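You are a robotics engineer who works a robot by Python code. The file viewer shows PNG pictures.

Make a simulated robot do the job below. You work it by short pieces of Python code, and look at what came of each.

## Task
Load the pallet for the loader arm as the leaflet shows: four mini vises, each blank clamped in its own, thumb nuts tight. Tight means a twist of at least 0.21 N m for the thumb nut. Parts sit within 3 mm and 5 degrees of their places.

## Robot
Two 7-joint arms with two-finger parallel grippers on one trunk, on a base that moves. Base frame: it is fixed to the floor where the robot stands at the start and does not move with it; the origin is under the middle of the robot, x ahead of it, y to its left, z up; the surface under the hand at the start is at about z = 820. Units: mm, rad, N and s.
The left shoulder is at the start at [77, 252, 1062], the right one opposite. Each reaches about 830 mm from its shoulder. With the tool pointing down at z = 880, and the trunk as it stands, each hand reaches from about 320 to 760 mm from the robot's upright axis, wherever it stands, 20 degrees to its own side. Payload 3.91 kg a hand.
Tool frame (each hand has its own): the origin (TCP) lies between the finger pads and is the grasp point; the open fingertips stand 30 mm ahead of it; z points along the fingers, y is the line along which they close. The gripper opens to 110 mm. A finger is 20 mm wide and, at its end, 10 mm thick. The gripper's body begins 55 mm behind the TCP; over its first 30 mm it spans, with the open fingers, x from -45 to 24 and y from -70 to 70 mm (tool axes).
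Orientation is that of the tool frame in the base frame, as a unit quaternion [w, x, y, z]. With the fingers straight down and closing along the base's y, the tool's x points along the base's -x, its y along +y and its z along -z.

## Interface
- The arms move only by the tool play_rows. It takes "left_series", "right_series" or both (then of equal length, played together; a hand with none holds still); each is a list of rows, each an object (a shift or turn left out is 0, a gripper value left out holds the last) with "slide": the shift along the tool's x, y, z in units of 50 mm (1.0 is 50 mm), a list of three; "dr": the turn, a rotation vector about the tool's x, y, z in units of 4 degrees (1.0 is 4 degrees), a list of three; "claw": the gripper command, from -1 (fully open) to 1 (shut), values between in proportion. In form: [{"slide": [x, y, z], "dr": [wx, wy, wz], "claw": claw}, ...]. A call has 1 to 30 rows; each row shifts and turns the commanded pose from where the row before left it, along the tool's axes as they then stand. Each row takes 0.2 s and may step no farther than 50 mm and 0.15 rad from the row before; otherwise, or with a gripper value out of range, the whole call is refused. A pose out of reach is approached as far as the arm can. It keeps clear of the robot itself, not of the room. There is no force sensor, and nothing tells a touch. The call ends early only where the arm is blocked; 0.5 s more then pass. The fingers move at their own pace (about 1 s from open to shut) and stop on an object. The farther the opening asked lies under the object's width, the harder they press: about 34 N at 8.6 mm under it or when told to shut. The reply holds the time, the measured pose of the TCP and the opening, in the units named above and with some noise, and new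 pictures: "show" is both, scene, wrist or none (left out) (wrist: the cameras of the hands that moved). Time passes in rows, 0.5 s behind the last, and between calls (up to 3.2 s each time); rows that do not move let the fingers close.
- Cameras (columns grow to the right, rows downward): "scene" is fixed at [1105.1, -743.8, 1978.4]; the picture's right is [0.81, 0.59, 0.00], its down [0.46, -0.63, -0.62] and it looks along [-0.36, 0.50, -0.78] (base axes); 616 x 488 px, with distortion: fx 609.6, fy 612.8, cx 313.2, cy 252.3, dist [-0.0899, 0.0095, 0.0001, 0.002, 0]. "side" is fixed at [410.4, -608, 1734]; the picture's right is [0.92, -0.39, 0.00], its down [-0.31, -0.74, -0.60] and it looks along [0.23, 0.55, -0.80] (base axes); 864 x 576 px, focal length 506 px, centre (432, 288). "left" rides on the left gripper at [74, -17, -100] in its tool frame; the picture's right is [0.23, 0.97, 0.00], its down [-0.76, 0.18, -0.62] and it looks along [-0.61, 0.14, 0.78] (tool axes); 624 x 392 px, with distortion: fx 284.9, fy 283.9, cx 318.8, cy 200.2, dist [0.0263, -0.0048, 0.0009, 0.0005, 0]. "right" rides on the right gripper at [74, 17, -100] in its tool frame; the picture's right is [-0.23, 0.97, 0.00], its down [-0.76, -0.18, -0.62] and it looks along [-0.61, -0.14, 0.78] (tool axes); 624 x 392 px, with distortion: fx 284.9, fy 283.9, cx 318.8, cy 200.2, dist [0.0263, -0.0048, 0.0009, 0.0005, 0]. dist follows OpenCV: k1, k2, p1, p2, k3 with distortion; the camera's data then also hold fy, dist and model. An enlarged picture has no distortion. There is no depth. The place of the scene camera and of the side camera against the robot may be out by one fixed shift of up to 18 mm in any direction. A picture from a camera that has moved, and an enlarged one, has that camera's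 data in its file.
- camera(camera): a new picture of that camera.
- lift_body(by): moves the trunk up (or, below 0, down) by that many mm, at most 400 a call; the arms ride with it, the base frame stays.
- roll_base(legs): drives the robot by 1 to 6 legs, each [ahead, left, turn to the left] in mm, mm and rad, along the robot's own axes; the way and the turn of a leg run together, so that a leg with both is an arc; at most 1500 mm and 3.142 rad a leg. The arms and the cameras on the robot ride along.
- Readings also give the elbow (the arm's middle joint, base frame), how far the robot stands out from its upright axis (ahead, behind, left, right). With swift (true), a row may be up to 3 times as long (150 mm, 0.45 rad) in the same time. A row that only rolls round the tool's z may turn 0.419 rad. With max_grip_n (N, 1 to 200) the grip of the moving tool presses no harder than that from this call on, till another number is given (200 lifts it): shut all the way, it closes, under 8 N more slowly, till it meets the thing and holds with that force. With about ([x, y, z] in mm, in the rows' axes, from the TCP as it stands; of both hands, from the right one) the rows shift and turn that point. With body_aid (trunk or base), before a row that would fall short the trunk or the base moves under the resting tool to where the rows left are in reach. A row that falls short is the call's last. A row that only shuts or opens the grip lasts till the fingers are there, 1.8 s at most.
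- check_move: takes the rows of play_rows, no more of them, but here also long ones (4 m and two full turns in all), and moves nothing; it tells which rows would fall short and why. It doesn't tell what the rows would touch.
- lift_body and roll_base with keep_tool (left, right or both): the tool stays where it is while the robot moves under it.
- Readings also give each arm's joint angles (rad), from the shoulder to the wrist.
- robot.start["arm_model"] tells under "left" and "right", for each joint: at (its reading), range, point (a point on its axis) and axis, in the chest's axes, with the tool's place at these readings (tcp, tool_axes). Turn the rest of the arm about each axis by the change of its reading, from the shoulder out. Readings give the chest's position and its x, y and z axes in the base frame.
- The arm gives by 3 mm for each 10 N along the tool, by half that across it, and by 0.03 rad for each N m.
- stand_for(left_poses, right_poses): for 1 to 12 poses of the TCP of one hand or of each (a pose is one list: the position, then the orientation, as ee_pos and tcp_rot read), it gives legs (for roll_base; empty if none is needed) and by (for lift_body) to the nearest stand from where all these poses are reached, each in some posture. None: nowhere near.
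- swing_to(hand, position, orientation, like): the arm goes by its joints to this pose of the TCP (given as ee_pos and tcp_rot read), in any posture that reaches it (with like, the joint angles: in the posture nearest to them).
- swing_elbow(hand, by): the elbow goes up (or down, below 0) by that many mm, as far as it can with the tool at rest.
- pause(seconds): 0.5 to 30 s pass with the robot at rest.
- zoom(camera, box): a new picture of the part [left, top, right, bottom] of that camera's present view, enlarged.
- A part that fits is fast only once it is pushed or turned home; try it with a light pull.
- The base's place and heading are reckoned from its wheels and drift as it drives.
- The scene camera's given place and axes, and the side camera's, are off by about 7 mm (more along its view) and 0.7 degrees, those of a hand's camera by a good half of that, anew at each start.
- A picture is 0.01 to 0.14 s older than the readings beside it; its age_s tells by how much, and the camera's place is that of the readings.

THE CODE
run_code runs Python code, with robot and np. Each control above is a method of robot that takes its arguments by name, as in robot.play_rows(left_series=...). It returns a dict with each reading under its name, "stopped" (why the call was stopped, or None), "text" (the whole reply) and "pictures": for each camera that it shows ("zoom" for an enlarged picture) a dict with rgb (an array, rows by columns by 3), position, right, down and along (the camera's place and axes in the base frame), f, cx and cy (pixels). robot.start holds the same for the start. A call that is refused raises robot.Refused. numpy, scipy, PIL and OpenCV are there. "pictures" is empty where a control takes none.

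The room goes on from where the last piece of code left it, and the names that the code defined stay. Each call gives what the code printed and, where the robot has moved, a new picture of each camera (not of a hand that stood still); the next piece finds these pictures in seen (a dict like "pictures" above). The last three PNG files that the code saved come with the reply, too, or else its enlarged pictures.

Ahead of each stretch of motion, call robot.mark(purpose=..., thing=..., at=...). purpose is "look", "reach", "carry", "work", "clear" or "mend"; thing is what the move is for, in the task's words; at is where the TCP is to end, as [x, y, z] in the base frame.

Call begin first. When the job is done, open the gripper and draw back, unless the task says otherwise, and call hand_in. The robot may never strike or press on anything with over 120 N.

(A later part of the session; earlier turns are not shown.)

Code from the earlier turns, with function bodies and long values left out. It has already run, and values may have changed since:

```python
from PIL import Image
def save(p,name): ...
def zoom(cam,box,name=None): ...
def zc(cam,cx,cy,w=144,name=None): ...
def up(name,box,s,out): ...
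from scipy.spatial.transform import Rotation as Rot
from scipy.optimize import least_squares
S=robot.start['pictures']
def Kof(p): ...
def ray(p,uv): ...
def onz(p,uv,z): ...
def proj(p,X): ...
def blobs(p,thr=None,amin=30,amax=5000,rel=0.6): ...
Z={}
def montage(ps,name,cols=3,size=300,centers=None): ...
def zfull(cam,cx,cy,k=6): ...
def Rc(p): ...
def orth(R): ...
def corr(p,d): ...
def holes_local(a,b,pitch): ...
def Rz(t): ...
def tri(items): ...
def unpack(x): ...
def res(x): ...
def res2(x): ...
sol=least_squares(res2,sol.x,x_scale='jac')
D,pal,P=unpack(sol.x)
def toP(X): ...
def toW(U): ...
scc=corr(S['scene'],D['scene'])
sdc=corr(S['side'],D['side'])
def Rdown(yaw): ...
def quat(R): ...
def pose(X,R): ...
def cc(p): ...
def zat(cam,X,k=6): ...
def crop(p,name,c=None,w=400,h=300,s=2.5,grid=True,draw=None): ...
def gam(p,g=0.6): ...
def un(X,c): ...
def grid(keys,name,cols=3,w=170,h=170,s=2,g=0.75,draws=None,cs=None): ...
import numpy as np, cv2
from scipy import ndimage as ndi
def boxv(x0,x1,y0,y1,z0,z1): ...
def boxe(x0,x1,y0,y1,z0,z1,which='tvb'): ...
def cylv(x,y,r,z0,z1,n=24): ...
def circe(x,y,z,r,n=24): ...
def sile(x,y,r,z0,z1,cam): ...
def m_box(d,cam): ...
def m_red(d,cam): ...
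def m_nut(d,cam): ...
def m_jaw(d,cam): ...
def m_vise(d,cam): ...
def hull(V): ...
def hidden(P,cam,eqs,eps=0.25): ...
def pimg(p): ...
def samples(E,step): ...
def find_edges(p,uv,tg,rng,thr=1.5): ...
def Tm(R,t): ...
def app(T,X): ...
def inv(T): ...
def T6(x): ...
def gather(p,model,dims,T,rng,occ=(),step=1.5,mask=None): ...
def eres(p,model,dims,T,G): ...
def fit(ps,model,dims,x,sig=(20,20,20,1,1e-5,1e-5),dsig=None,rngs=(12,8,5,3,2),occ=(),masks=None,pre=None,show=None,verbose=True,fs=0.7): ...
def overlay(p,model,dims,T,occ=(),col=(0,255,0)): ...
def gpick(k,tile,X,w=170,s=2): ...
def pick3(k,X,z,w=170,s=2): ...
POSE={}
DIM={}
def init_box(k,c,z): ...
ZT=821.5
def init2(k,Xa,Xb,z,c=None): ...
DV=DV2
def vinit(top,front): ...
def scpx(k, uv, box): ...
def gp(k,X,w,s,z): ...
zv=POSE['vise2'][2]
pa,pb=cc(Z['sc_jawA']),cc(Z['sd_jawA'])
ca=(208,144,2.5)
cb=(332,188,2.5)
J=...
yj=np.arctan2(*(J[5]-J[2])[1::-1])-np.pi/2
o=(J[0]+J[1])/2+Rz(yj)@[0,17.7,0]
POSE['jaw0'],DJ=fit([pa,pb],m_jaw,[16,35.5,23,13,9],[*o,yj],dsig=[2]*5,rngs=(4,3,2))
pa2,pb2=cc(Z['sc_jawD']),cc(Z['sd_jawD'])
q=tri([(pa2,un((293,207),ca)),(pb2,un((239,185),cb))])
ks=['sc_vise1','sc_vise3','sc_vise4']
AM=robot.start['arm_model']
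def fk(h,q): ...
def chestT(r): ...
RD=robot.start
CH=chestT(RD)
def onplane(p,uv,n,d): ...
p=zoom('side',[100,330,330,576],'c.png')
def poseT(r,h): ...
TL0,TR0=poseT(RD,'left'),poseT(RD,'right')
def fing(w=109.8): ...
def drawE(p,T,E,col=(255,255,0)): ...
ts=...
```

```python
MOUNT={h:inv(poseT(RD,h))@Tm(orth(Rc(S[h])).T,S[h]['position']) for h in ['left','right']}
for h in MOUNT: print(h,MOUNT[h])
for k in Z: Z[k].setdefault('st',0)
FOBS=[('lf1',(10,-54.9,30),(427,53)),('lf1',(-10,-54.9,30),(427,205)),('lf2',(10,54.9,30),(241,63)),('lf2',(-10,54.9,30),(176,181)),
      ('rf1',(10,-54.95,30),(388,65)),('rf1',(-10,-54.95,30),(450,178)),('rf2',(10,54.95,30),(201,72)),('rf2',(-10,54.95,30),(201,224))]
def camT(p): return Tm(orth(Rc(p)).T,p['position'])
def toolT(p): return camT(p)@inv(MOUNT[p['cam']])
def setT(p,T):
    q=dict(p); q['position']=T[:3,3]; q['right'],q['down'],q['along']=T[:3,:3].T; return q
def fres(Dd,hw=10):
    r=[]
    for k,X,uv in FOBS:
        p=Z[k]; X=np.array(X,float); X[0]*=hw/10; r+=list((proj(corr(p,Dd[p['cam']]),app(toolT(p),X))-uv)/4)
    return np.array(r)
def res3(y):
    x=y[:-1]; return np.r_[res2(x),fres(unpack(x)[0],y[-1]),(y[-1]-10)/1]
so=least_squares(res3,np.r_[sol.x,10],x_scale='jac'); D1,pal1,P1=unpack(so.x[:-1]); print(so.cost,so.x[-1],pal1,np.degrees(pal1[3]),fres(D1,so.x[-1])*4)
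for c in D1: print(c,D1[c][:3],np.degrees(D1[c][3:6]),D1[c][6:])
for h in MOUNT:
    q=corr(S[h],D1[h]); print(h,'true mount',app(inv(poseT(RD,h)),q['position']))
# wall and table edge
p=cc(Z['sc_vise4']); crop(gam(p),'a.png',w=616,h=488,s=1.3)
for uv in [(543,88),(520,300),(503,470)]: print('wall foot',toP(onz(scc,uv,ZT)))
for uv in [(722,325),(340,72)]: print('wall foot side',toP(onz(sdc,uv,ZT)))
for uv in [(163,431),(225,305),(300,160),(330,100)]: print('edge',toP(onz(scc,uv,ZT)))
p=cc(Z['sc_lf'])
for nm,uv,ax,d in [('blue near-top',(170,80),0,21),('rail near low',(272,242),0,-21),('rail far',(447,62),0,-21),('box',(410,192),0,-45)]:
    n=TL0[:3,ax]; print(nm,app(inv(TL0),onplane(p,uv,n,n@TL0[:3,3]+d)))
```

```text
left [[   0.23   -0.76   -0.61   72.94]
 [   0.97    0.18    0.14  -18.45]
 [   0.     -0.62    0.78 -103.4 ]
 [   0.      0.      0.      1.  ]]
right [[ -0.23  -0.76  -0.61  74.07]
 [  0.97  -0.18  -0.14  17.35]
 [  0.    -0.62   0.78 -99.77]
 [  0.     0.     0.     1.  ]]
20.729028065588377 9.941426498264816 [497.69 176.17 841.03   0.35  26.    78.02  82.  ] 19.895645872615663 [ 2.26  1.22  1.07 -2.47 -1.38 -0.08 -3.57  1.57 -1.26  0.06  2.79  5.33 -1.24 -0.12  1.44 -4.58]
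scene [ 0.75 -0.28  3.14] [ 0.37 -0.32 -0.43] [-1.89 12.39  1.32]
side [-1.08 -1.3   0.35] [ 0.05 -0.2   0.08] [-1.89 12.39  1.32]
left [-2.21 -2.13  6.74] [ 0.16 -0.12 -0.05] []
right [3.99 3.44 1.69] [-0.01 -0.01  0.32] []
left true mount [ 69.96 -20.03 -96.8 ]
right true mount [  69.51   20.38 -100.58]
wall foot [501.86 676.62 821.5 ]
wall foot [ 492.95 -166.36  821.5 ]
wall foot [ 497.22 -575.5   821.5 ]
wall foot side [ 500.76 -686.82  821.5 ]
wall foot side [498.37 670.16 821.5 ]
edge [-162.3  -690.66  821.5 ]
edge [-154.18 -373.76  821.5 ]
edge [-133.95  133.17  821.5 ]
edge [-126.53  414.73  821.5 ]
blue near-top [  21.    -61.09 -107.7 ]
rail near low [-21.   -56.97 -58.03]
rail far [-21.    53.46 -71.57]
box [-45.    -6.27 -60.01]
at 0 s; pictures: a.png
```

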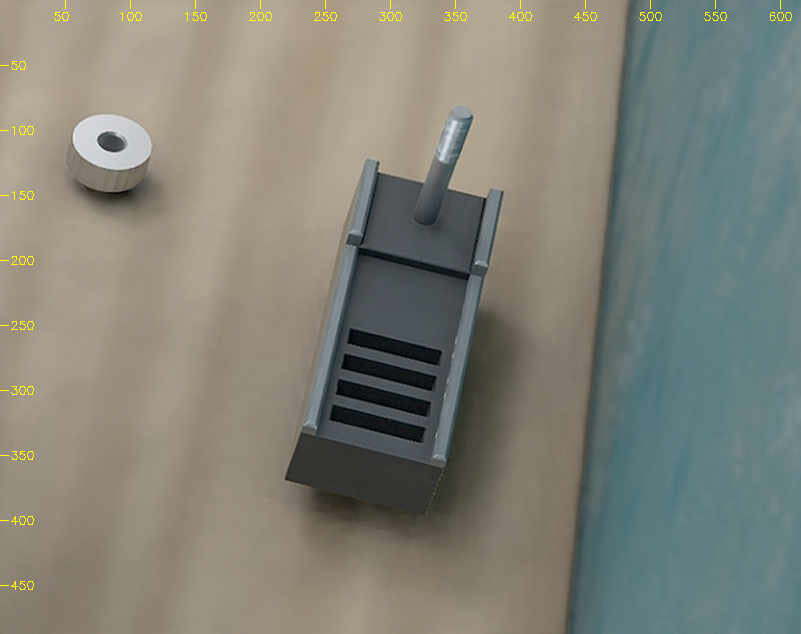

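```python
p=cc(Z['sc_vise4']); print([toP(onz(p,uv,ZT)) for uv in [(483,10),(460,250),(437,480)]])
# keep all object places in the pallet frame (x=u, y=v, z from the pallet's top)
PAL0=Tm(Rz(pal[3]),pal[:3]); OP={n:inv(PAL0)@T6(POSE[n]) for n in POSE}
for i in (1,2,3): OP[f'jaw{i}']=Tm(np.eye(3),[0,48*i,0])@OP['jaw0']
D=D1; pal=pal1; PAL=Tm(Rz(pal[3]),pal[:3]); scc=corr(S['scene'],D['scene']); sdc=corr(S['side'],D['side'])
ZTp=ZT-843.97
def ik(h,Tc,q0,w=None,elb=None,it=60):
    "Tc in chest frame; least change from q0; optional elbow target (chest frame)"
    q=np.array(q0,float); rg=np.array(AM[h]['range'])
    def f(x):
        T,pt,ax=fk(h,x); r=np.r_[T[:3,3]-Tc[:3,3],200*Rot.from_matrix(T[:3,:3]@Tc[:3,:3].T).as_rotvec(),0.3*(x-q)]
        return r if elb is None else np.r_[r,0.02*(pt[3]-elb)]
    so=least_squares(f,np.clip(q,rg[:,0]+1e-3,rg[:,1]-1e-3),bounds=(rg[:,0],rg[:,1]),max_nfev=it)
    return so.x,np.linalg.norm(so.fun[:6])
def standT(u,v,psi): return Tm(Rz(np.radians(psi)),[u,v,-pal[2]])   # robot frame in pallet frame
CH0=Tm(CH[:3,:3],[59.4+1,0,1073])
def TP(X,yaw): return Tm(Rdown(np.radians(yaw)),X)
LF=np.array([[114.5,45,-18],[265,45,241],[265,-515.3,241],[114.5,-515.3,-18]])
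def d_leaf(X):
    X=np.atleast_2d(X); e1=LF[1]-LF[0]; e2=LF[3]-LF[0]; a=np.clip((X-LF[0])@e1/(e1@e1),0,1); b=np.clip((X-LF[0])@e2/(e2@e2),0,1)
    d=np.linalg.norm(X-(LF[0]+a[:,None]*e1+b[:,None]*e2),axis=1)
    # back strut, roughly from near the top edge down to u=295
    A=np.array([255,35,225]); e1=np.array([42,0,-245]); e2=np.array([0,-540,0]); a=np.clip((X-A)@e1/(e1@e1),0,1); b=np.clip((X-A)@e2/(e2@e2),0,1)
    return np.minimum(d,np.linalg.norm(X-(A+a[:,None]*e1+b[:,None]*e2),axis=1))-2
def spheres(h,q,C):
    T,pt,ax=fk(h,q); T=C@T; pt=app(C,pt); ax=ax@C[:3,:3].T; out=[]
    w=pt[5]; fa=ax[4]*np.sign(ax[4]@(pt[3]-w))
    for s,r in [(50,45),(75,55),(100,70),(125,69),(150,66),(175,60),(200,55),(240,50)]: out.append(('fore',w+fa*s,r))
    for s in (-25,0,25): out.append(('wrist',w+ax[5]*s,46))
    for s in (-25,0,25): out.append(('elbow',pt[3]+ax[3]*s,58))
    for t in np.linspace(0.2,0.85,4): out.append(('upper',pt[1]*(1-t)+pt[3]*t,52))
    out.append(('flange',app(T,[0,0,-130]),42)); sg=-1 if h=='left' else 1
    for x in (-17,17):
        for y in (-54,0,54):
            for z in (-60,-105): out.append(('body',app(T,[x,y,z]),6))
    out+=[('box',app(T,[-33,0,-85]),22),('cam',app(T,[85,sg*20,-112]),26)]
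    return out
def clear(h,q,C):
    sp=spheres(h,q,C); X=np.array([s[1] for s in sp]); r=np.array([s[2] for s in sp]); a=d_leaf(X)-r; b=497-X[:,0]-r
    return sp[a.argmin()][0],round(a.min()),sp[b.argmin()][0],round(b.min())
def report(h,st,Tp,q0,elb=None,C0=None):
    C=standT(*st)@(CH0 if C0 is None else C0); q,e=ik(h,inv(C)@Tp,q0,elb=None if elb is None else app(inv(C),elb)); pt=app(C,fk(h,q)[1])
    print(h,st,'err',round(e,1),'q',q,'elbow',pt[3].round(),'sh',pt[1].round(),clear(h,q,C)); return q
qL=np.array(RD['left_joint angles']); qR=np.array(RD['right_joint angles'])
for st in [(-310,30,-25),(-300,60,-30),(-290,90,-35)]:
    for el in [None,(150,300,220),(150,200,400),(150,200,100)]:
        report('left',st,TP([428,89,26],86.8),qL,elb=el)
print('robot now',app(inv(PAL),[0,0,0]))
```

```text
[array([498.55, 305.08, 821.5 ]), array([498.97, 144.05, 821.5 ]), array([498.95,   6.09, 821.5 ])]
left (-310, 30, -25) err 0.0 q [ 2.25  0.71 -1.81  1.09 -1.42  1.46 -0.83] elbow [194. 288. 245.] sh [-133.  226.  221.] ('fore', 78, 'wrist', 5)
left (-310, 30, -25) err 0.0 q [ 2.13  0.72 -1.58  1.09 -1.57  1.56 -0.82] elbow [194. 291. 220.] sh [-133.  226.  221.] ('fore', 80, 'wrist', 5)
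left (-310, 30, -25) err 0.0 q [ 2.57  0.52 -2.57  1.09 -0.82  1.15 -0.98] elbow [184. 245. 323.] sh [-133.  226.  221.] ('fore', 63, 'wrist', 8)
left (-310, 30, -25) err 0.0 q [ 1.66  0.48 -0.49  1.09 -2.41  2.01 -1.02] elbow [180. 237. 106.] sh [-133.  226.  221.] ('fore', 66, 'body', 8)
left (-300, 60, -30) err 0.0 q [ 2.23  0.84 -1.76  1.24 -1.47  1.49 -0.71] elbow [218. 314. 239.] sh [-107.  240.  221.] ('fore', 89, 'wrist', 3)
left (-300, 60, -30) err 0.0 q [ 2.13  0.84 -1.59  1.24 -1.57  1.56 -0.71] elbow [218. 315. 220.] sh [-107.  240.  221.] ('fore', 90, 'wrist', 3)
left (-300, 60, -30) err 0.0 q [ 2.63  0.63 -2.57  1.24 -0.91  1.13 -0.85] elbow [207. 271. 331.] sh [-107.  240.  221.] ('fore', 74, 'wrist', 5)
left (-300, 60, -30) err 0.0 q [ 1.61  0.62 -0.55  1.24 -2.26  2.01 -0.87] elbow [204. 269. 103.] sh [-107.  240.  221.] ('fore', 80, 'wrist', 6)
left (-290, 90, -35) err 0.0 q [ 2.22  0.95 -1.72  1.36 -1.5   1.5  -0.61] elbow [242. 334. 235.] sh [-82. 252. 221.] ('body', 93, 'wrist', 2)
left (-290, 90, -35) err 0.0 q [ 2.13  0.95 -1.59  1.36 -1.57  1.56 -0.61] elbow [242. 335. 221.] sh [-82. 252. 221.] ('body', 93, 'wrist', 2)
left (-290, 90, -35) err 0.1 q [ 2.68  0.74 -2.57  1.36 -1.    1.13 -0.74] elbow [230. 294. 334.] sh [-82. 252. 221.] ('fore', 85, 'wrist', 3)
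left (-290, 90, -35) err 0.0 q [ 1.55  0.73 -0.55  1.36 -2.16  2.01 -0.75] elbow [227. 293. 101.] sh [-82. 252. 221.] ('fore', 90, 'wrist', 4)
robot now [-527.94    3.71 -841.03]
at 0 s; pictures: none, as the robot has not moved
```

```python
from scipy.interpolate import PchipInterpolator, CubicSpline
G=np.eye(4)   # world = G @ reported
ST=0; RD=dict(robot.start); LOG=[]
def upd(r):
    global RD
    for k,v in r.items():
        if k not in('pictures','text'): RD[k]=v
    LOG.append({k:v for k,v in r.items() if k!='pictures'})
    if r.get('stopped'): print('STOPPED:',r['stopped'])
    return r
def P2R(): return inv(G)@PAL        # pallet frame -> reported frame
def cur(h): return inv(P2R())@poseT(RD,h)
FLIP=np.diag([-1.,1,-1])
def vec(T,near=0):
    "tool pose -> x,y,z,yaw(deg),tilt about u, tilt about v (deg)"
    R=T[:3,:3]@FLIP; zz=R[:,2]; ax=np.cross([0,0,1],zz); s=np.linalg.norm(ax); t=ax/s*np.arcsin(min(s,1)) if s>1e-9 else np.zeros(3)
    Ry=Rot.from_rotvec(-t).as_matrix()@R; y=np.degrees(np.arctan2(Ry[1,0],Ry[0,0])); y=near+(y-near+180)%360-180
    return np.r_[T[:3,3],y,np.degrees(t[:2])]
def unvec(v):
    v=np.r_[v,np.zeros(6-len(v))]; return Tm(Rot.from_rotvec(np.radians([v[4],v[5],0])).as_matrix()@Rdown(np.radians(v[3])),v[:3])
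YAW={'left':-19.9,'right':-19.9}
def cv_(h):
    v=vec(cur(h),YAW[h]); YAW[h]=v[3]; return v
def path(v0,wps,vmax=42,wmax=7.8,acc=14,nmin=1):
    V=np.array([v0]+[np.r_[w,np.zeros(6-len(w))] for w in wps],float)
    sc=lambda d: np.maximum(np.linalg.norm(d[:,:3],axis=1),np.linalg.norm(d[:,3:],axis=1)*vmax/wmax)
    s=np.r_[0,np.cumsum(sc(np.diff(V,axis=0))+1e-6)]
    f=PchipInterpolator(s,V); ss=np.linspace(0,s[-1],600); Q=f(ss); L=np.r_[0,np.cumsum(sc(np.diff(Q,axis=0))+1e-9)]
    n=nmin
    while True:
        pr=np.array([min(vmax,acc*(i+1),acc*(n-i)*0.8) for i in range(n)],float)
        if pr.sum()>=L[-1]: break
        n+=1
    c=np.cumsum(pr)/pr.sum()*L[-1]
    return f(np.interp(c,L,ss))
def rows_of(v0,Q,claw=None):
    rows=[]; T0=unvec(v0)
    for i,v in enumerate(Q):
        T1=unvec(v); d=inv(T0)@T1; row={'slide':[float(a) for a in d[:3,3]/50],'dr':[float(a) for a in Rot.from_matrix(d[:3,:3]).as_rotvec()/np.radians(4)]}
        if claw is not None and claw[i] is not None: row['claw']=float(claw[i])
        rows.append(row); T0=T1
    return rows
def cw(w): return float(np.clip(1-2*w/110,-1,1))
def chestP(): return inv(P2R())@chestT(RD)
def status(h):
    v=cv_(h); print(h,'at',v,'grip',RD[h+'_grip_width'],'q',np.array(RD[h+'_joint angles']),'elbow',app(inv(P2R()),RD[h+'_elbow']).round(),clear(h,np.array(RD[h+'_joint angles']),chestP()),'t',RD['clock'])
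def mark(purpose,thing,at): robot.mark(purpose=purpose,thing=thing,at=[float(a) for a in app(P2R(),np.array(at[:3],float))])
def play(h,rows,**kw):
    for i in range(0,len(rows),30):
        r=upd(robot.play_rows(**{h+'_series':rows[i:i+30]},**kw))
        if r['stopped']: break
    return r
def plan(h,wps,w=None,wat=0,**kw):
    v0=cv_(h); Q=path(v0,wps,**kw); cl=None
    if w is not None: cl=[cw(w) if i>=wat*len(Q) else None for i in range(len(Q))]
    return Q,rows_of(v0,Q,cl)
def sim(h,Q,every=2):
    q=np.array(RD[h+'_joint angles']); C=chestP(); worst=[]
    for v in list(Q[::every])+[Q[-1]]:
        q,e=ik(h,inv(C)@unvec(v),q,it=25); worst.append((clear(h,q,C),round(e,1)))
    print(' sim: leaflet',min(worst,key=lambda a:a[0][1])[0][:2],'wall',min(worst,key=lambda a:a[0][3])[0][2:],'max err',max(a[1] for a in worst),'end q',q,'elbow',app(C,fk(h,q)[1][3]).round())
def chk(h,rows):
    if len(rows)>30:  # merge pairs
        out=[]
        for i in range(0,len(rows),2):
            T=np.eye(4)
            for r in rows[i:i+2]: T=T@Tm(Rot.from_rotvec(np.array(r['dr'])*np.radians(4)).as_matrix(),np.array(r['slide'])*50)
            out.append({'slide':list(T[:3,3]/50),'dr':list(Rot.from_matrix(T[:3,:3]).as_rotvec()/np.radians(4))})
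        return chk(h,out)
    t=robot.check_move(**{h+'_series':rows})['text']; 
    if t!='every row is in reach': print('CHECK:',t)
    return t=='every row is in reach'
def go(h,wps,w=None,wat=0,check=True,grip=None,**kw):
    Q,rows=plan(h,wps,w,wat,**kw)
    if check and not chk(h,rows): raise Exception('not in reach')
    r=play(h,rows,**({} if grip is None else {'max_grip_n':grip})); YAW[h]=Q[-1][3]; status(h); return r
def baseP():
    x,y,t=RD['robot x, y, heading']; T=inv(P2R())@Tm(Rz(t),[x,y,0]); return np.array([T[0,3],T[1,3],np.degrees(np.arctan2(T[1,0],T[0,0]))])
def leg(a,b):
    d=Rz(-np.radians(a[2]))[:2,:2]@(np.array(b[:2])-a[:2]); t=np.radians(b[2]-a[2])
    if abs(t)>1e-4: d=np.linalg.solve(np.array([[np.sin(t),-(1-np.cos(t))],[1-np.cos(t),np.sin(t)]])/t,d)
    return [float(d[0]),float(d[1]),float(t)]
def drive(stands,**kw):
    global ST
    a=baseP(); p0=a.copy(); legs=[]
    for b in stands: legs.append(leg(a,b)); a=np.array(b,float)
    r=upd(robot.roll_base(legs=legs,**kw)); ST+=1; b=baseP()
    if 'keep_tool' not in kw:
        for h in YAW: YAW[h]+=b[2]-p0[2]
    print('legs',np.array(legs),'now',b); return r
print(baseP())
mark('reach','mini vise behind the leaflet',[428,89,26])
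r=drive([(-310,30,-25)]); print(r['text']); status('left'); status('right')
```

```text
[-528.84    4.14  -19.84]
legs [[192.51 107.4   -0.09]] now [-306.18   24.06  -24.88]
clock: 2.0
left_ee_pos: [723.2, 269.9, 1174.2]
left_tcp_rot: [-0.001, 0.043, 0.999, -0.001]
left_grip_width: 109.8
left_joint angles: [2.714, 0.613, -1.517, 1.415, -1.129, 2.011, -2.224]
left_elbow: [552.2, 484.3, 1221.4]
right_ee_pos: [584.9, -102.3, 1133.7]
right_tcp_rot: [0.0, 0.045, 0.999, 0.0]
right_grip_width: 109.9
right_joint angles: [2.525, 0.639, -1.203, 1.883, -1.04, 2.011, -1.716]
right_elbow: [493.7, -362.0, 1180.5]
trunk travel left (down, up): [-325.0, 189.0]
robot x, y, heading: [201.6, 94.6, -0.087]
stands out: [559.0, 311.0, 489.0, 500.0]
chest position: [260.2, 89.8, 1072.8]
chest axes: [[0.842, -0.0758, -0.5342], [0.0895, 0.996, -0.0003], [0.5321, -0.0475, 0.8454]]
left at [243.95  11.39 333.17 -24.82  -0.06   0.15] grip 109.8 q [ 2.71  0.61 -1.52  1.42 -1.13  2.01 -2.22] elbow [156. 271. 380.] ('body', 144, 'wrist', 182) t 2.0
right at [ -12.76 -291.53  292.67  -25.05    0.      0.  ] grip 109.9 q [ 2.52  0.64 -1.2   1.88 -1.04  2.01 -1.72] elbow [-187. -505.  339.] ('body', 255, 'wrist', 443) t 2.0
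at 2 s; pictures: scene, right, left, side
```

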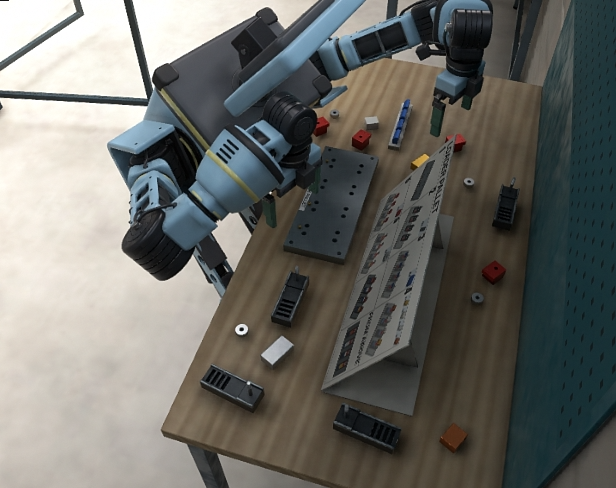

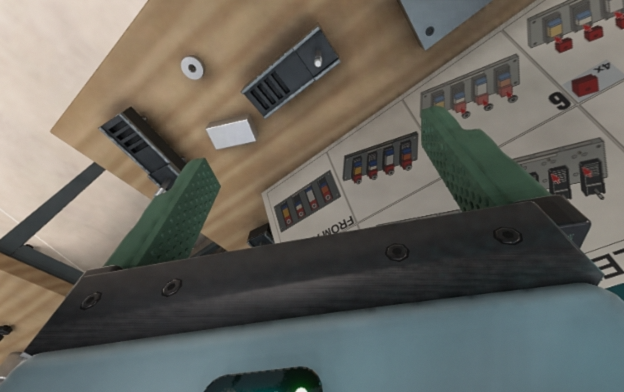

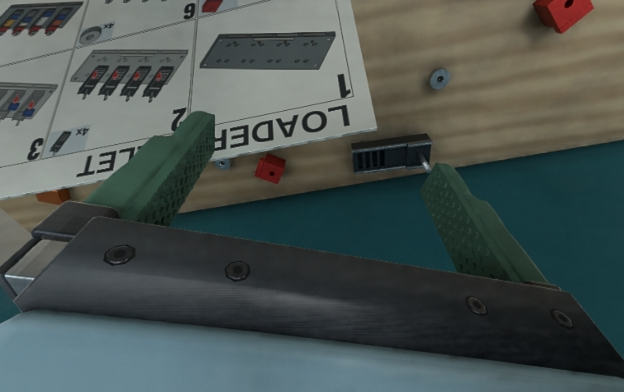

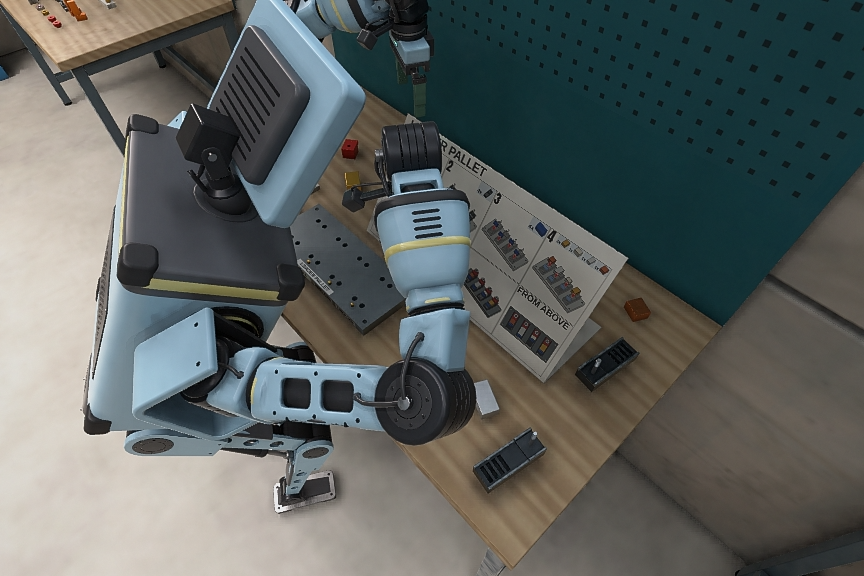

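```python
for h in ['left','right']: print(h,(inv(poseT(RD,h))@camT(seen[h]))[:3,3],MOUNT[h][:3,3], np.degrees(Rot.from_matrix((inv(poseT(RD,h))@camT(seen[h])@inv(MOUNT[h]))[:3,:3]).as_rotvec()))
DR=[16.4,-19.6,-27.6,35.5,31.5,20,4.5]; DN=[13.6,11,5]
MD={}
for n in OP:
    MD[n]=(m_vise,DV) if n[:4]=='vise' else (m_red,DR) if n[:3]=='red' else (m_nut,DN) if n[:3]=='nut' else (m_jaw,DJ) if n[:3]=='jaw' else (m_box,[{'white':29,'copper':41,'brass':53,'alu':65}[n],35.4,23])
def m_pal(d,cam):
    E=[]
    for v in holes_local(26,78,82).values(): E+=circe(v[0],v[1],0,d[0],16)
    return E,[boxv(-75,75,-184,184,-20,0)]
MD['pal']=(m_pal,[6.2]); OP['pal']=np.eye(4)
def cp(p):
    "picture with corrected camera, in the pallet frame"
    q=corr(p,D[p['cam']]); T=camT(q)
    if p['cam'] in('left','right'): T=GS.get(p['st'],G)@T
    pimg(p); q['_f']=p['_f']; return setT(q,inv(PAL)@T)
GS={0:np.eye(4)}
def full(cam):
    p=robot.camera(camera=cam)['pictures'][cam]; p['cam']=cam; p['st']=ST; return p
def zpts(cam,X,margin=1.25,kmax=6,base=None):
    "zoom so as to hold the pallet-frame points X"
    b=cp(full(cam) if base is None else base); uv=np.atleast_2d(proj(b,X)); H,W=b['rgb'].shape[:2]
    lo,hi=uv.min(0),uv.max(0); k=min(kmax,W/((hi[0]-lo[0])*margin+8),H/((hi[1]-lo[1])*margin+8)); k=max(k,1.05)
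    p=zfull(cam,*((lo+hi)/2),k); p['st']=ST; p['clock']=RD['clock']; return p
def corners(n):
    m,d=MD[n]; return np.vstack(m(d,np.array([0,0,1e4]))[1])
def zobj(cam,n,T=None,**kw): return zpts(cam,app(OP[n] if T is None else T,corners(n)),**kw)
def gocc(h,Tt=None,w=None,grow=1.5):
    "gripper as occluder, pallet frame"
    Tt=cur(h) if Tt is None else Tt; w=RD[h+'_grip_width'] if w is None else w; g=grow
    V=[boxv(-24-g,24+g,-60,60,-110,-55+g)]
    for sg in(-1,1): V+=[boxv(-10-g,10+g,*sorted((sg*(w/2-g),sg*(w/2+10+g))),0,30+g),boxv(-12-g,12+g,*sorted((sg*(w/2-g),sg*(w/2+17+g))),-55,9+g)]
    return [hull(app(Tt,v)) for v in V]
def leafocc(): return [hull(np.vstack([LF,LF+[4,0,-2]]))]
def show(items,name,cols=2,s=1,g=0.75):
    ts=[]
    for p,objs in items:
        dr=[]
        for o in objs: dr+=overlay(p,*o)
        H,W=p['rgb'].shape[:2]; t=crop(gam(p,g),None,w=W,h=H,s=s,grid=False,draw=dr)[0]; ts.append(t)
    hh=max(t.shape[0] for t in ts); ww=max(t.shape[1] for t in ts)
    ts=[np.pad(t,((0,hh-t.shape[0]),(0,ww-t.shape[1]),(0,0))) for t in ts]
    while len(ts)%cols: ts.append(np.zeros_like(ts[0]))
    Image.fromarray(np.vstack([np.hstack(ts[i:i+cols]) for i in range(0,len(ts),cols)])).save(name)
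items=[]
for h,n in [('left','vise4'),('left','red4'),('left','nut3'),('right','vise1'),('right','vise2'),('right','nut1')]:
    Z[f'B_{n}']=p=zobj(h,n,margin=1.5); items.append((cp(p),[(*MD[n],OP[n])]))
show(items,'a.png',cols=3,s=0.7)
```

```text
left [  72.05  -20.06 -101.02] [  72.94  -18.45 -103.4 ] [-0.11 -0.13  0.17]
right [  75.6    16.67 -101.1 ] [ 74.07  17.35 -99.77] [-0.19  0.01 -0.07]
<string>:20: RuntimeWarning: divide by zero encountered in scalar divide
at 2 s; pictures: a.png
```

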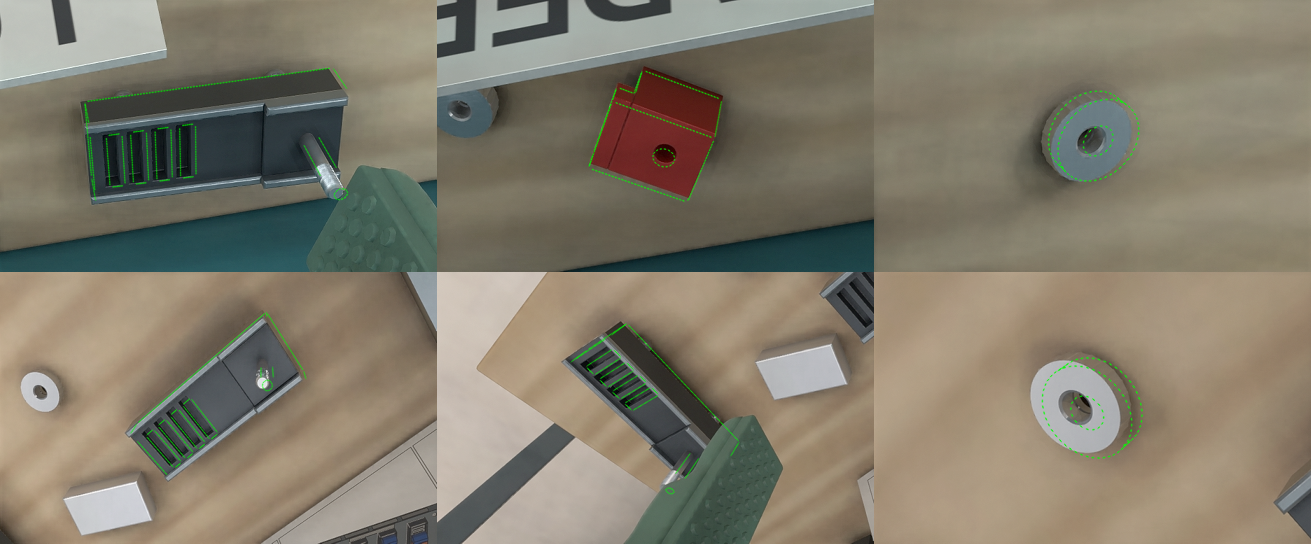

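```python
MT={h:inv(poseT(robot.start,h))@camT(corr(S[h],D[h])) for h in ['left','right']}
CMD={h:poseT(RD,h) for h in ['left','right']}
for h in CMD: # level the commanded pose
    v=vec(cur(h),YAW[h]); v[4:]=0; CMD[h]=P2R()@unvec(v)
def meas(h): return inv(P2R())@poseT(RD,h)
def cur(h): return inv(P2R())@CMD[h]
def rowT(r): return Tm(Rot.from_rotvec(np.array(r.get('dr',[0,0,0]))*np.radians(4)).as_matrix(),np.array(r.get('slide',[0,0,0]))*50)
def play(h,rows,**kw):
    for i in range(0,len(rows),30):
        r=upd(robot.play_rows(**{h+'_series':rows[i:i+30]},**kw))
        for row in rows[i:i+30]: CMD[h]=CMD[h]@rowT(row)
        LOG[-1]['cmd']={a:CMD[a].copy() for a in CMD}
        if r['stopped']: print(r['text']); CMD[h]=poseT(RD,h); break
    return r
def status(h):
    v=cv_(h); m=vec(meas(h),v[3]); print(h,'cmd',v,'meas-cmd',m-v,'grip',RD[h+'_grip_width'],'\n   q',np.array(RD[h+'_joint angles']),'elbow',app(inv(P2R()),RD[h+'_elbow']).round(),clear(h,np.array(RD[h+'_joint angles']),chestP()),'chest z',RD['chest position'][2],'t',RD['clock'])
_sp=spheres
def spheres(h,q,C):
    out=_sp(h,q,C); T=C@fk(h,q)[0]; w=RD[h+'_grip_width']
    return out+[('finger',app(T,[0,s*(w/2+7),z]),13) for s in(-1,1) for z in(-40,-10,20)]
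def cp(p):
    "picture with corrected camera, in the pallet frame"
    pimg(p)
    if p['cam'] in('left','right'): return setT(p,p['tool']@MT[p['cam']])
    return setT(p,inv(PAL)@camT(corr(p,D[p['cam']])))
def tag(p,cam):
    p['cam']=cam; p['st']=ST; p['clock']=RD['clock']
    if cam in CMD: p['tool']=cur(cam); p['rep']=CMD[cam].copy(); p['w']=RD[cam+'_grip_width']
    return p
def full(cam): return tag(robot.camera(camera=cam)['pictures'][cam],cam)
def zpts(cam,X,margin=1.25,kmax=6,base=None):
    b=cp(full(cam) if base is None else base); uv=np.atleast_2d(proj(b,X)); H,W=b['rgb'].shape[:2]
    uv=np.clip(uv,0,[W,H]); lo,hi=uv.min(0),uv.max(0); k=min(kmax,W/((hi[0]-lo[0])*margin+8),H/((hi[1]-lo[1])*margin+8)); k=max(k,1.05)
    return tag(zfull(cam,*((lo+hi)/2),k),cam)
for k in Z:
    if k.startswith('B_'): tag(Z[k],Z[k]['cam'])
wps=[[335,85,280,30],[405,95,175,80],[416,92,115,86.8]]
Q,rows=plan('left',wps); print(len(rows)); sim('left',Q); chk('left',rows)
Q2=path(Q[-1],[[428,89,28,86.8]]); chk('left',rows+rows_of(Q[-1],Q2))
```

```text
18
 sim: leaflet ('finger', 46) wall ('finger', 6) max err 0.0 end q [ 2.43  0.75 -1.84  1.16 -1.35  1.6  -0.8 ] elbow [187. 298. 290.]
at 2 s; pictures: scene, side
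```

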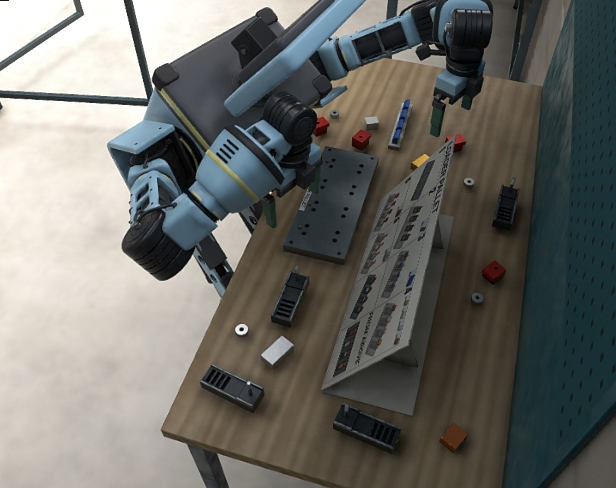

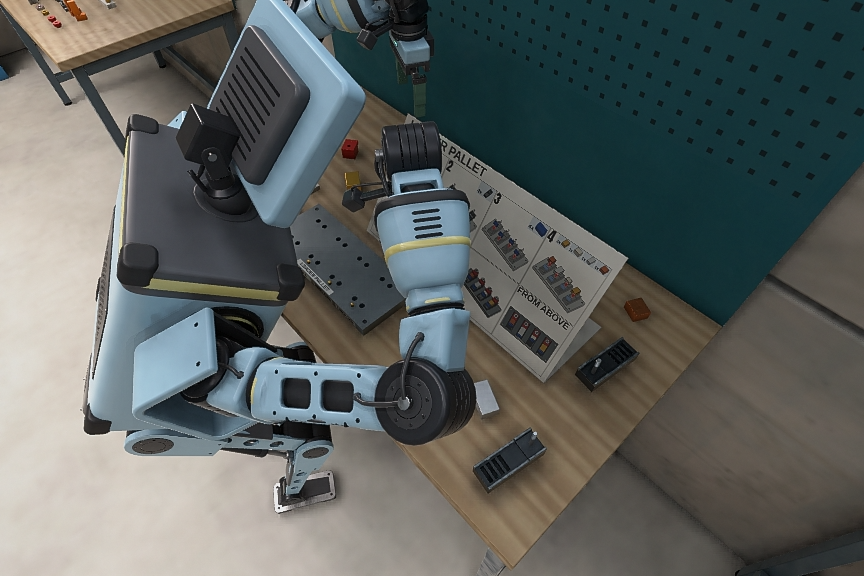

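```python
mark('reach','mini vise behind the leaflet',[428,89,28])
Q,rows=plan('left',wps,w=64)
r=play('left',rows,show='wrist'); YAW['left']=Q[-1][3]; status('left')
p=r['pictures']['left']; print((inv(poseT(RD,'left'))@camT(p))[:3,3])
Z['B2_vise4']=p=zobj('left','vise4',margin=1.15)
show([(cp(p),[(*MD['vise4'],OP['vise4'],gocc('left'))])],'a.png',cols=1,s=1.5)
```

```text
left cmd [416.   92.  115.   86.8   0.    0. ] meas-cmd [-0.24 -1.99 -0.13 -0.28  0.16 -0.03] grip 64.0 
   q [ 2.4   0.74 -1.8   1.16 -1.37  1.61 -0.8 ] elbow [190. 297. 284.] ('fore', 85, 'wrist', 16) chest z 1074.1 t 6.0
[  75.43  -17.45 -101.  ]
at 6 s; pictures: scene, left, side, a.png
```

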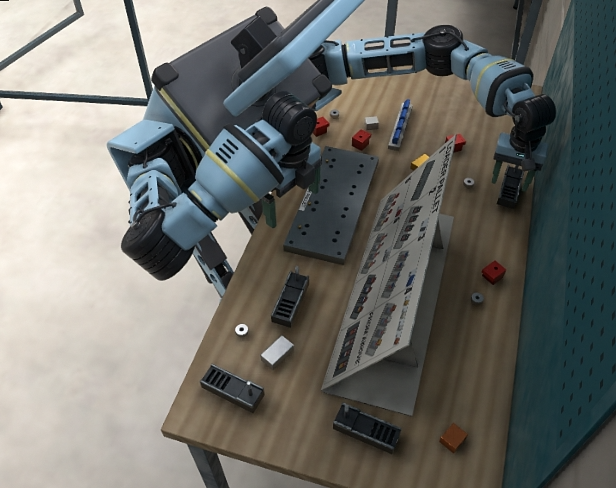

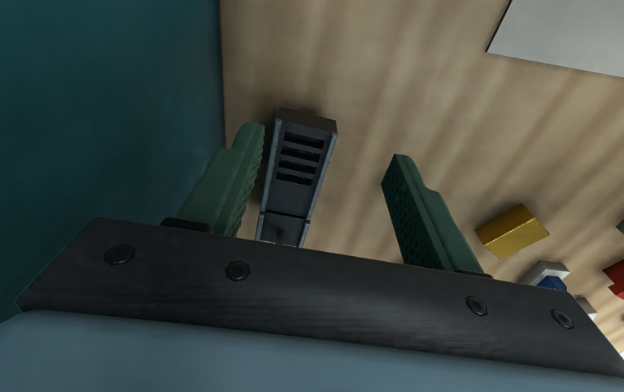

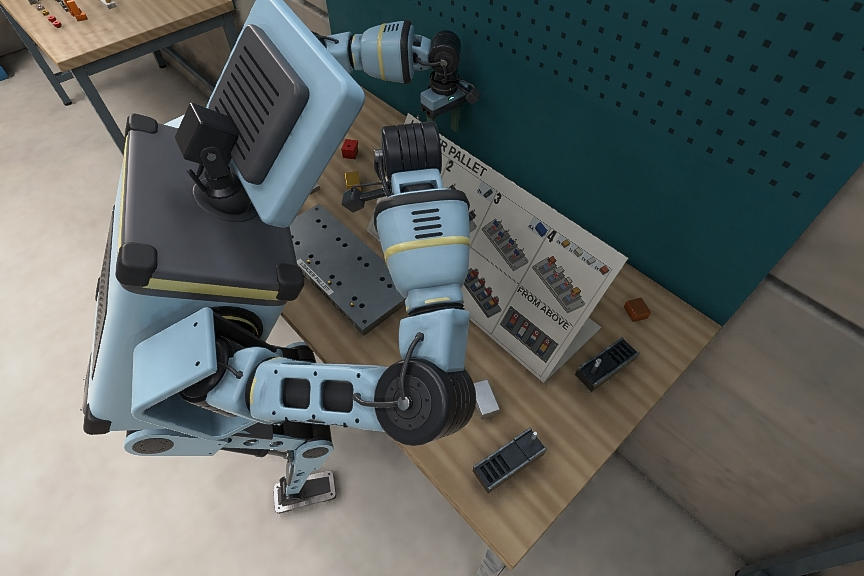

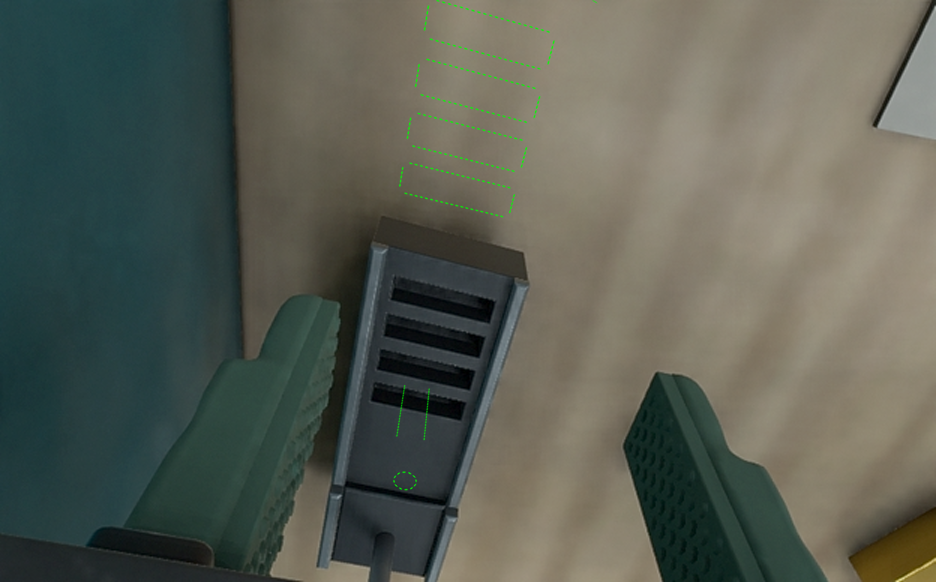

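```python
print(MT['left'])
p=zpts('scene',[[428,89,0],[428,200,100],[330,20,0],[490,20,0]],margin=1.6)
show([(cp(p),[(*MD['vise4'],OP['vise4']),(*MD['nut3'],OP['nut3'])]),(cp(tag(Z['sc_vise4'],'scene')),[(*MD['vise4'],OP['vise4'])])],'a.png',cols=2,s=1)
save(seen['scene'],'b.png')
```

```text
[[  0.23  -0.76  -0.61  69.96]
 [  0.97   0.18   0.14 -20.03]
 [  0.    -0.62   0.78 -96.8 ]
 [  0.     0.     0.     1.  ]]
at 6 s; pictures: a.png, b.png
```

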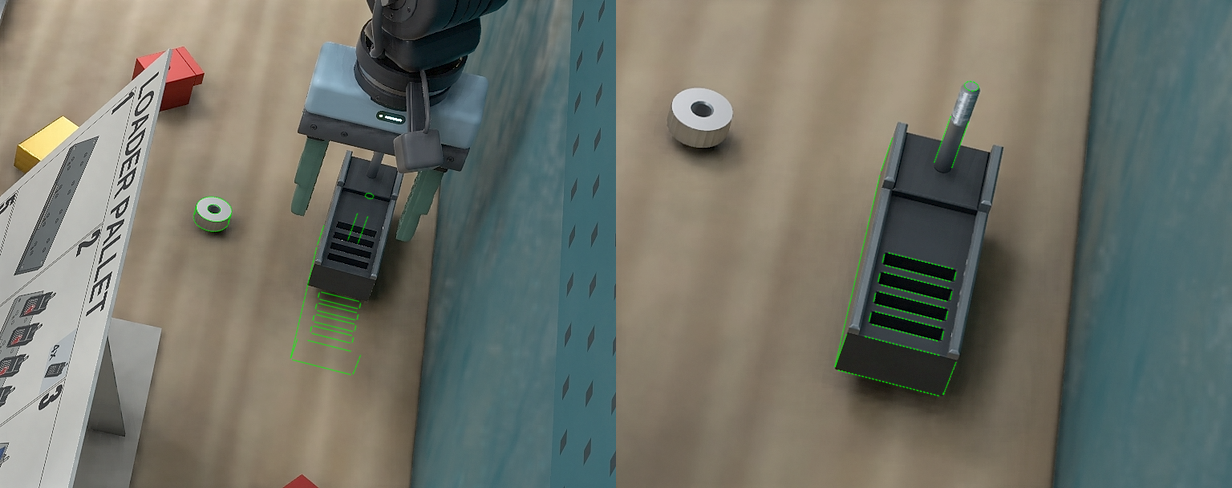

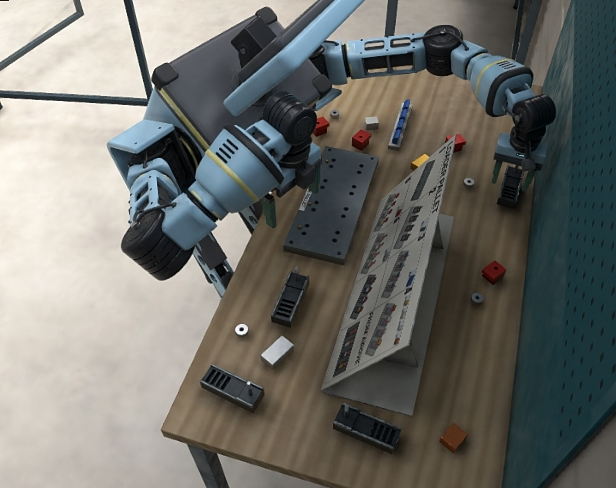

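```python
def x6(T):
    R=T[:3,:3]; y=np.arctan2(R[1,0],R[0,0]); rv=Rot.from_matrix(Rz(-y)@R).as_rotvec(); return np.r_[T[:3,3],y,rv[:2]]
def search(p,n,x,span,step=1.5,occ=(),yaws=(0,)):
    "coarse search in x,y by edge strength"
    m,d=MD[n]; im=pimg(p); gx=np.stack([ndi.sobel(im[...,i],1) for i in range(3)],-1); gy=np.stack([ndi.sobel(im[...,i],0) for i in range(3)],-1)
    best=(-1,None)
    for dy_ in yaws:
        xx=np.array(x,float); xx[3]+=np.radians(dy_); T=T6(xx); cam=app(inv(T),p['position']); E,So=m(d,cam); idx,fr=samples(E,2.5); E=np.array(E,float)
        Pl=E[idx,0]*(1-fr[:,None])+E[idx,1]*fr[:,None]; vis=~hidden(Pl,cam,[hull(v) for v in So]); Pw=app(T,Pl)[vis]; dW=((E[idx,1]-E[idx,0])@T[:3,:3].T)[vis]
        uv=proj(p,Pw); tg=proj(p,Pw+dW*1e-3)-uv; tg/=np.linalg.norm(tg,axis=1,keepdims=True)+1e-12
        for a in np.arange(-span,span+.01,step):
            for b in np.arange(-span,span+.01,step):
                uv=proj(p,Pw+[a,b,0]); i=np.round(uv).astype(int); ok=(i[:,0]>=0)&(i[:,0]<im.shape[1])&(i[:,1]>=0)&(i[:,1]<im.shape[0]); i=i[ok]
                g=np.linalg.norm(-gx[i[:,1],i[:,0]]*tg[ok,1:2]+gy[i[:,1],i[:,0]]*tg[ok,0:1],axis=1); s=np.sqrt(np.minimum(g,80)).sum()
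                if s>best[0]: best=(s,xx+[a,b,0,0,0,0])
    return best[1]
x=x6(OP['vise4'])+[0,75,0,0,0,0]
ps=zobj('scene','vise4',T6(x)); occ=gocc('left')
xs=search(cp(ps),'vise4',x,12,1,yaws=(-3,0,3)); xs,_=fit([cp(ps)],*MD['vise4'],xs,sig=(9,9,.01,1,1e-5,1e-5),rngs=(4,3,2),occ=occ)
pw=zobj('left','vise4',T6(xs),margin=1.1); Z['B2_vise4']=pw
xw=search(cp(pw),'vise4',xs,6,0.7); xw,_=fit([cp(pw)],*MD['vise4'],xw,sig=(9,9,.01,1,1e-5,1e-5),rngs=(6,4,3,2),occ=occ)
xf,_=fit([cp(pw)],*MD['vise4'],xw,sig=(9,9,9,1,.1,.1),rngs=(4,3,2),occ=occ)
show([(cp(ps),[(*MD['vise4'],T6(xs),occ)]),(cp(pw),[(*MD['vise4'],T6(xf),occ)])],'a.png',cols=2)
# are the other parts where they were?
def check_all(names,name='b.png',cam='scene'):
    ts=[]
    for n in names:
        p=zobj(cam,n,margin=1.3); q=cp(p); c=proj(q,OP[n][:3,3]+[0,0,10]); w=460 if n[:4]=='vise' else 230
        t=crop(gam(q),None,c=c,w=w,h=w,s=230/w,grid=False,draw=overlay(q,*MD[n],OP[n]))[0]; cv2.putText(t,n,(3,12),0,0.45,(255,255,0),1); ts.append(cv2.resize(t,(200,200),interpolation=cv2.INTER_AREA))
    cols=min(6,len(ts))
    while len(ts)%cols: ts.append(np.zeros_like(ts[0]))
    Image.fromarray(np.vstack([np.hstack(ts[i:i+cols]) for i in range(0,len(ts),cols)])).save(name)
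check_all([n for n in OP if n not in('pal','vise4','jaw1','jaw2')])
```

```text
fit [434.79 167.08  -7.71] [84.58  0.   -0.  ]  | [(389, 0.48)]
  fit [431.05 169.18  -7.71] [85.36 -0.   -0.  ]  | [(287, 0.37)]
  fit [431.28 169.37  -8.14] [85.22 -0.47  0.  ]  | [(287, 0.27)]
at 6 s; pictures: a.png, b.png
```

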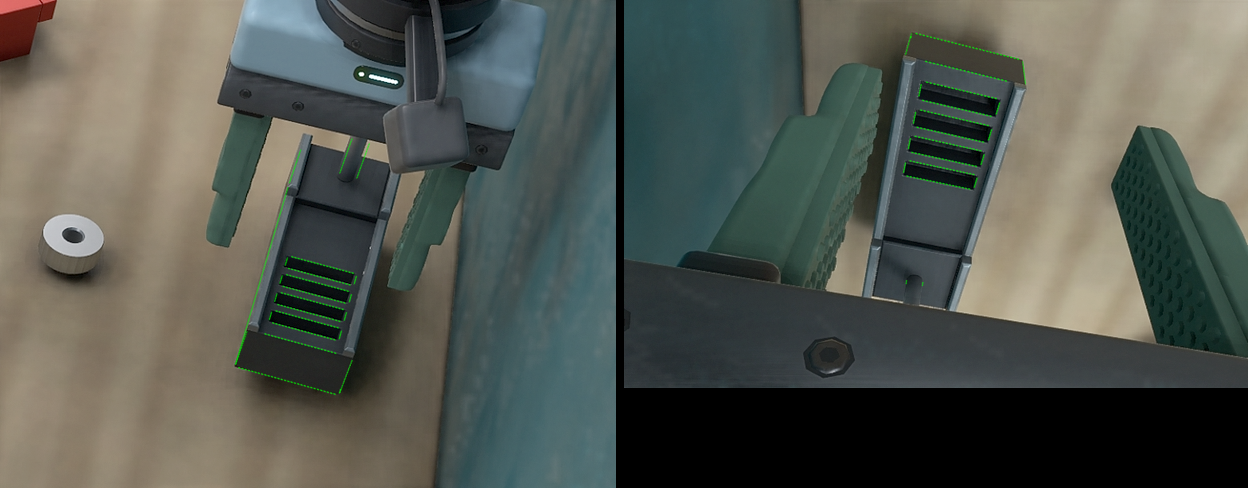

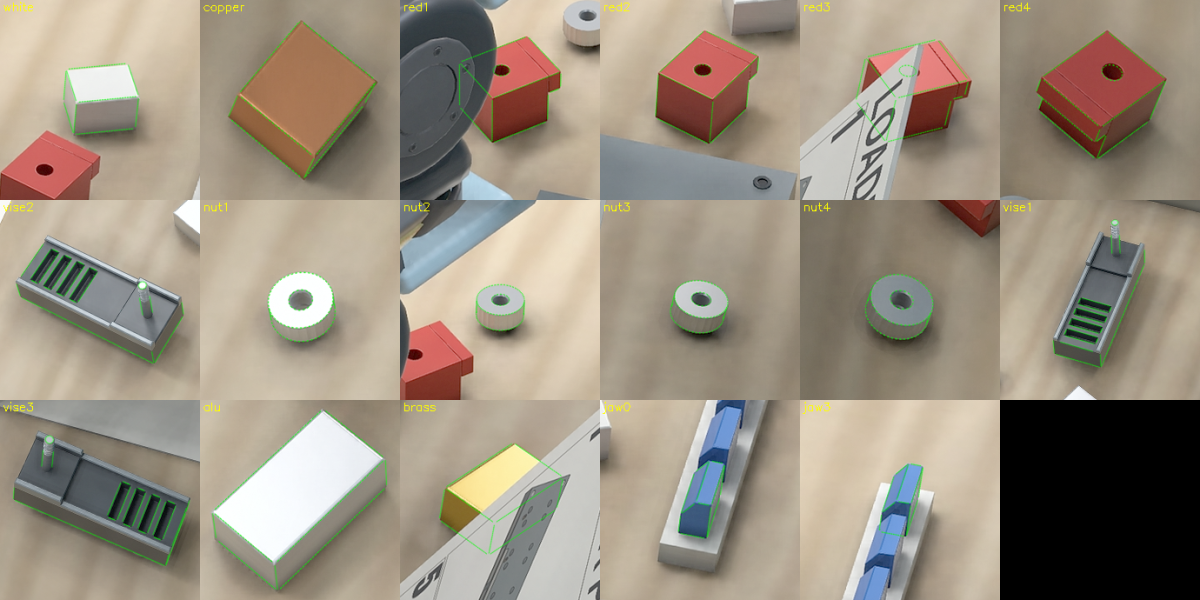

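```python
q=cp(ps); Tt=cur('left'); n=Tt[:3,0]
for nm,uv,d in [('rail L',(217,104),22),('rail R',(508,170),22),('blue L',(230,62),22),('blue R',(516,130),22),('blue R back',(546,25),-20)]:
    print(nm,app(inv(Tt),onplane(q,uv,n,n@Tt[:3,3]+d)))
q=cp(pw); print([onz(q,uv,ZTp) for uv in [(176,5),(180,100)]])
q=cp(ps); print([onz(q,uv,ZTp) for uv in [(460,230),(436,480)]])
p=zpts('scene',app(Tt,boxv(-60,60,-70,70,-250,-50)),margin=1.1); p2=zpts('side',app(Tt,boxv(-60,60,-70,70,-250,-50)),margin=1.1)
def m_sph(h):
    q=np.array(RD[h+'_joint angles']); C=chestP(); T,pt,ax=fk(h,q); w=app(C,pt[5]); a=C[:3,:3]@ax[5]; return w,a
w,a=m_sph('left'); e1=np.cross(a,[0,0,1]); e1/=np.linalg.norm(e1); Tw=Tm(np.c_[e1,np.cross(a,e1),a],w)
def m_mot(d,cam): return circe(0,0,-d[1],d[0])+circe(0,0,d[1],d[0]),[cylv(0,0,d[0]-.1,-d[1],d[1])]
show([(cp(p),[(m_mot,[40,42],Tw)]),(cp(p2),[(m_mot,[40,42],Tw)])],'a.png',s=.85)
```

```text
rail L [ 22.    52.62 -51.73]
rail R [ 22.   -60.95 -52.51]
blue L [ 22.    52.67 -73.96]
blue R [ 22.   -58.07 -72.84]
blue R back [-20.   -59.24 -91.87]
[array([495.85, 108.25, -22.47]), array([495.49, 151.41, -22.47])]
[array([498.89, 239.78, -22.47]), array([499.31,  79.36, -22.47])]
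at 6 s; pictures: a.png
```

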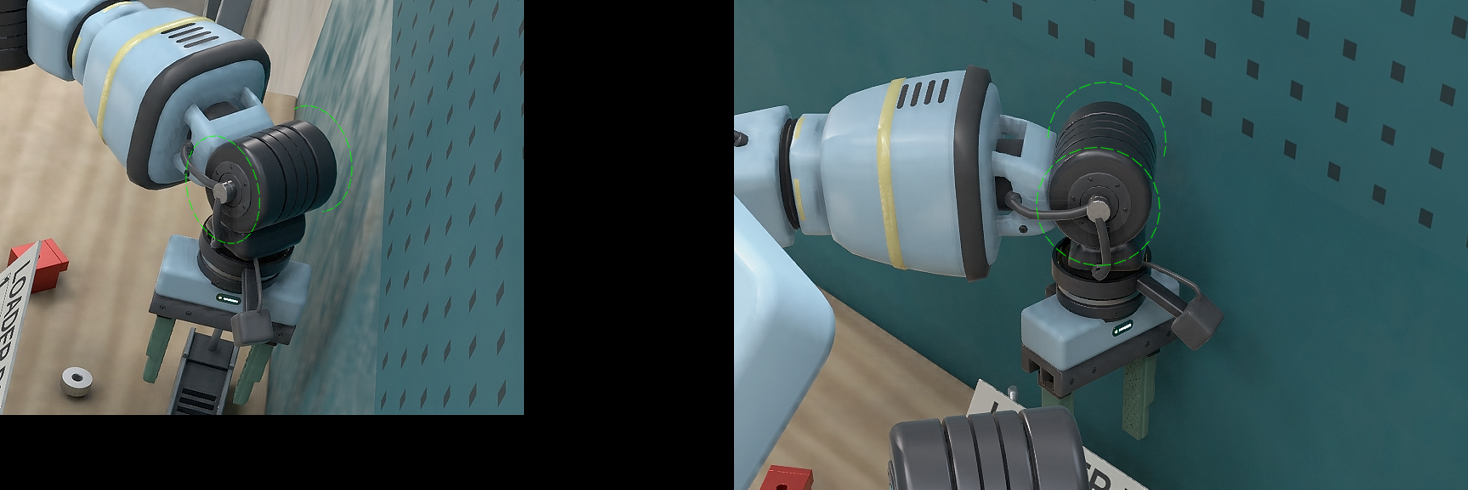

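```python
OP['vise4']=T6(xw)
tgt=[429.8,169.3,28.3,85.3]
mark('reach','mini vise behind the leaflet',tgt)
go('left',[[427.5,155,85,85.6],[429.8,169.3,52,85.3],tgt],vmax=30,acc=10)
pw=zobj('left','vise4',margin=1.05); Z['B3_vise4']=pw; occ=gocc('left')
x=search(cp(pw),'vise4',xw,3,0.5); xf,_=fit([cp(pw)],*MD['vise4'],x,sig=(9,9,9,1,.1,.1),rngs=(8,5,3,2),occ=occ)
print('in tool',(inv(cur('left'))@T6(xf))[:3,3])
show([(cp(pw),[(*MD['vise4'],T6(xf),occ)])],'a.png',cols=1)
```

```text
left cmd [429.8 169.3  28.3  85.3   0.    0. ] meas-cmd [-0.51 -2.83  1.57 -0.24  0.16 -0.03] grip 64.0 
   q [ 2.3   0.9  -1.86  1.19 -1.42  1.46 -0.94] elbow [179. 344. 248.] ('wrist', 134, 'wrist', 4) chest z 1070.6 t 8.2
  fit [431.41 169.05  -8.58] [85.05 -0.69 -0.06]  | [(261, 0.28)]
in tool [ 0.12 -1.62 36.88]
at 8 s; pictures: scene, left, side, a.png
```

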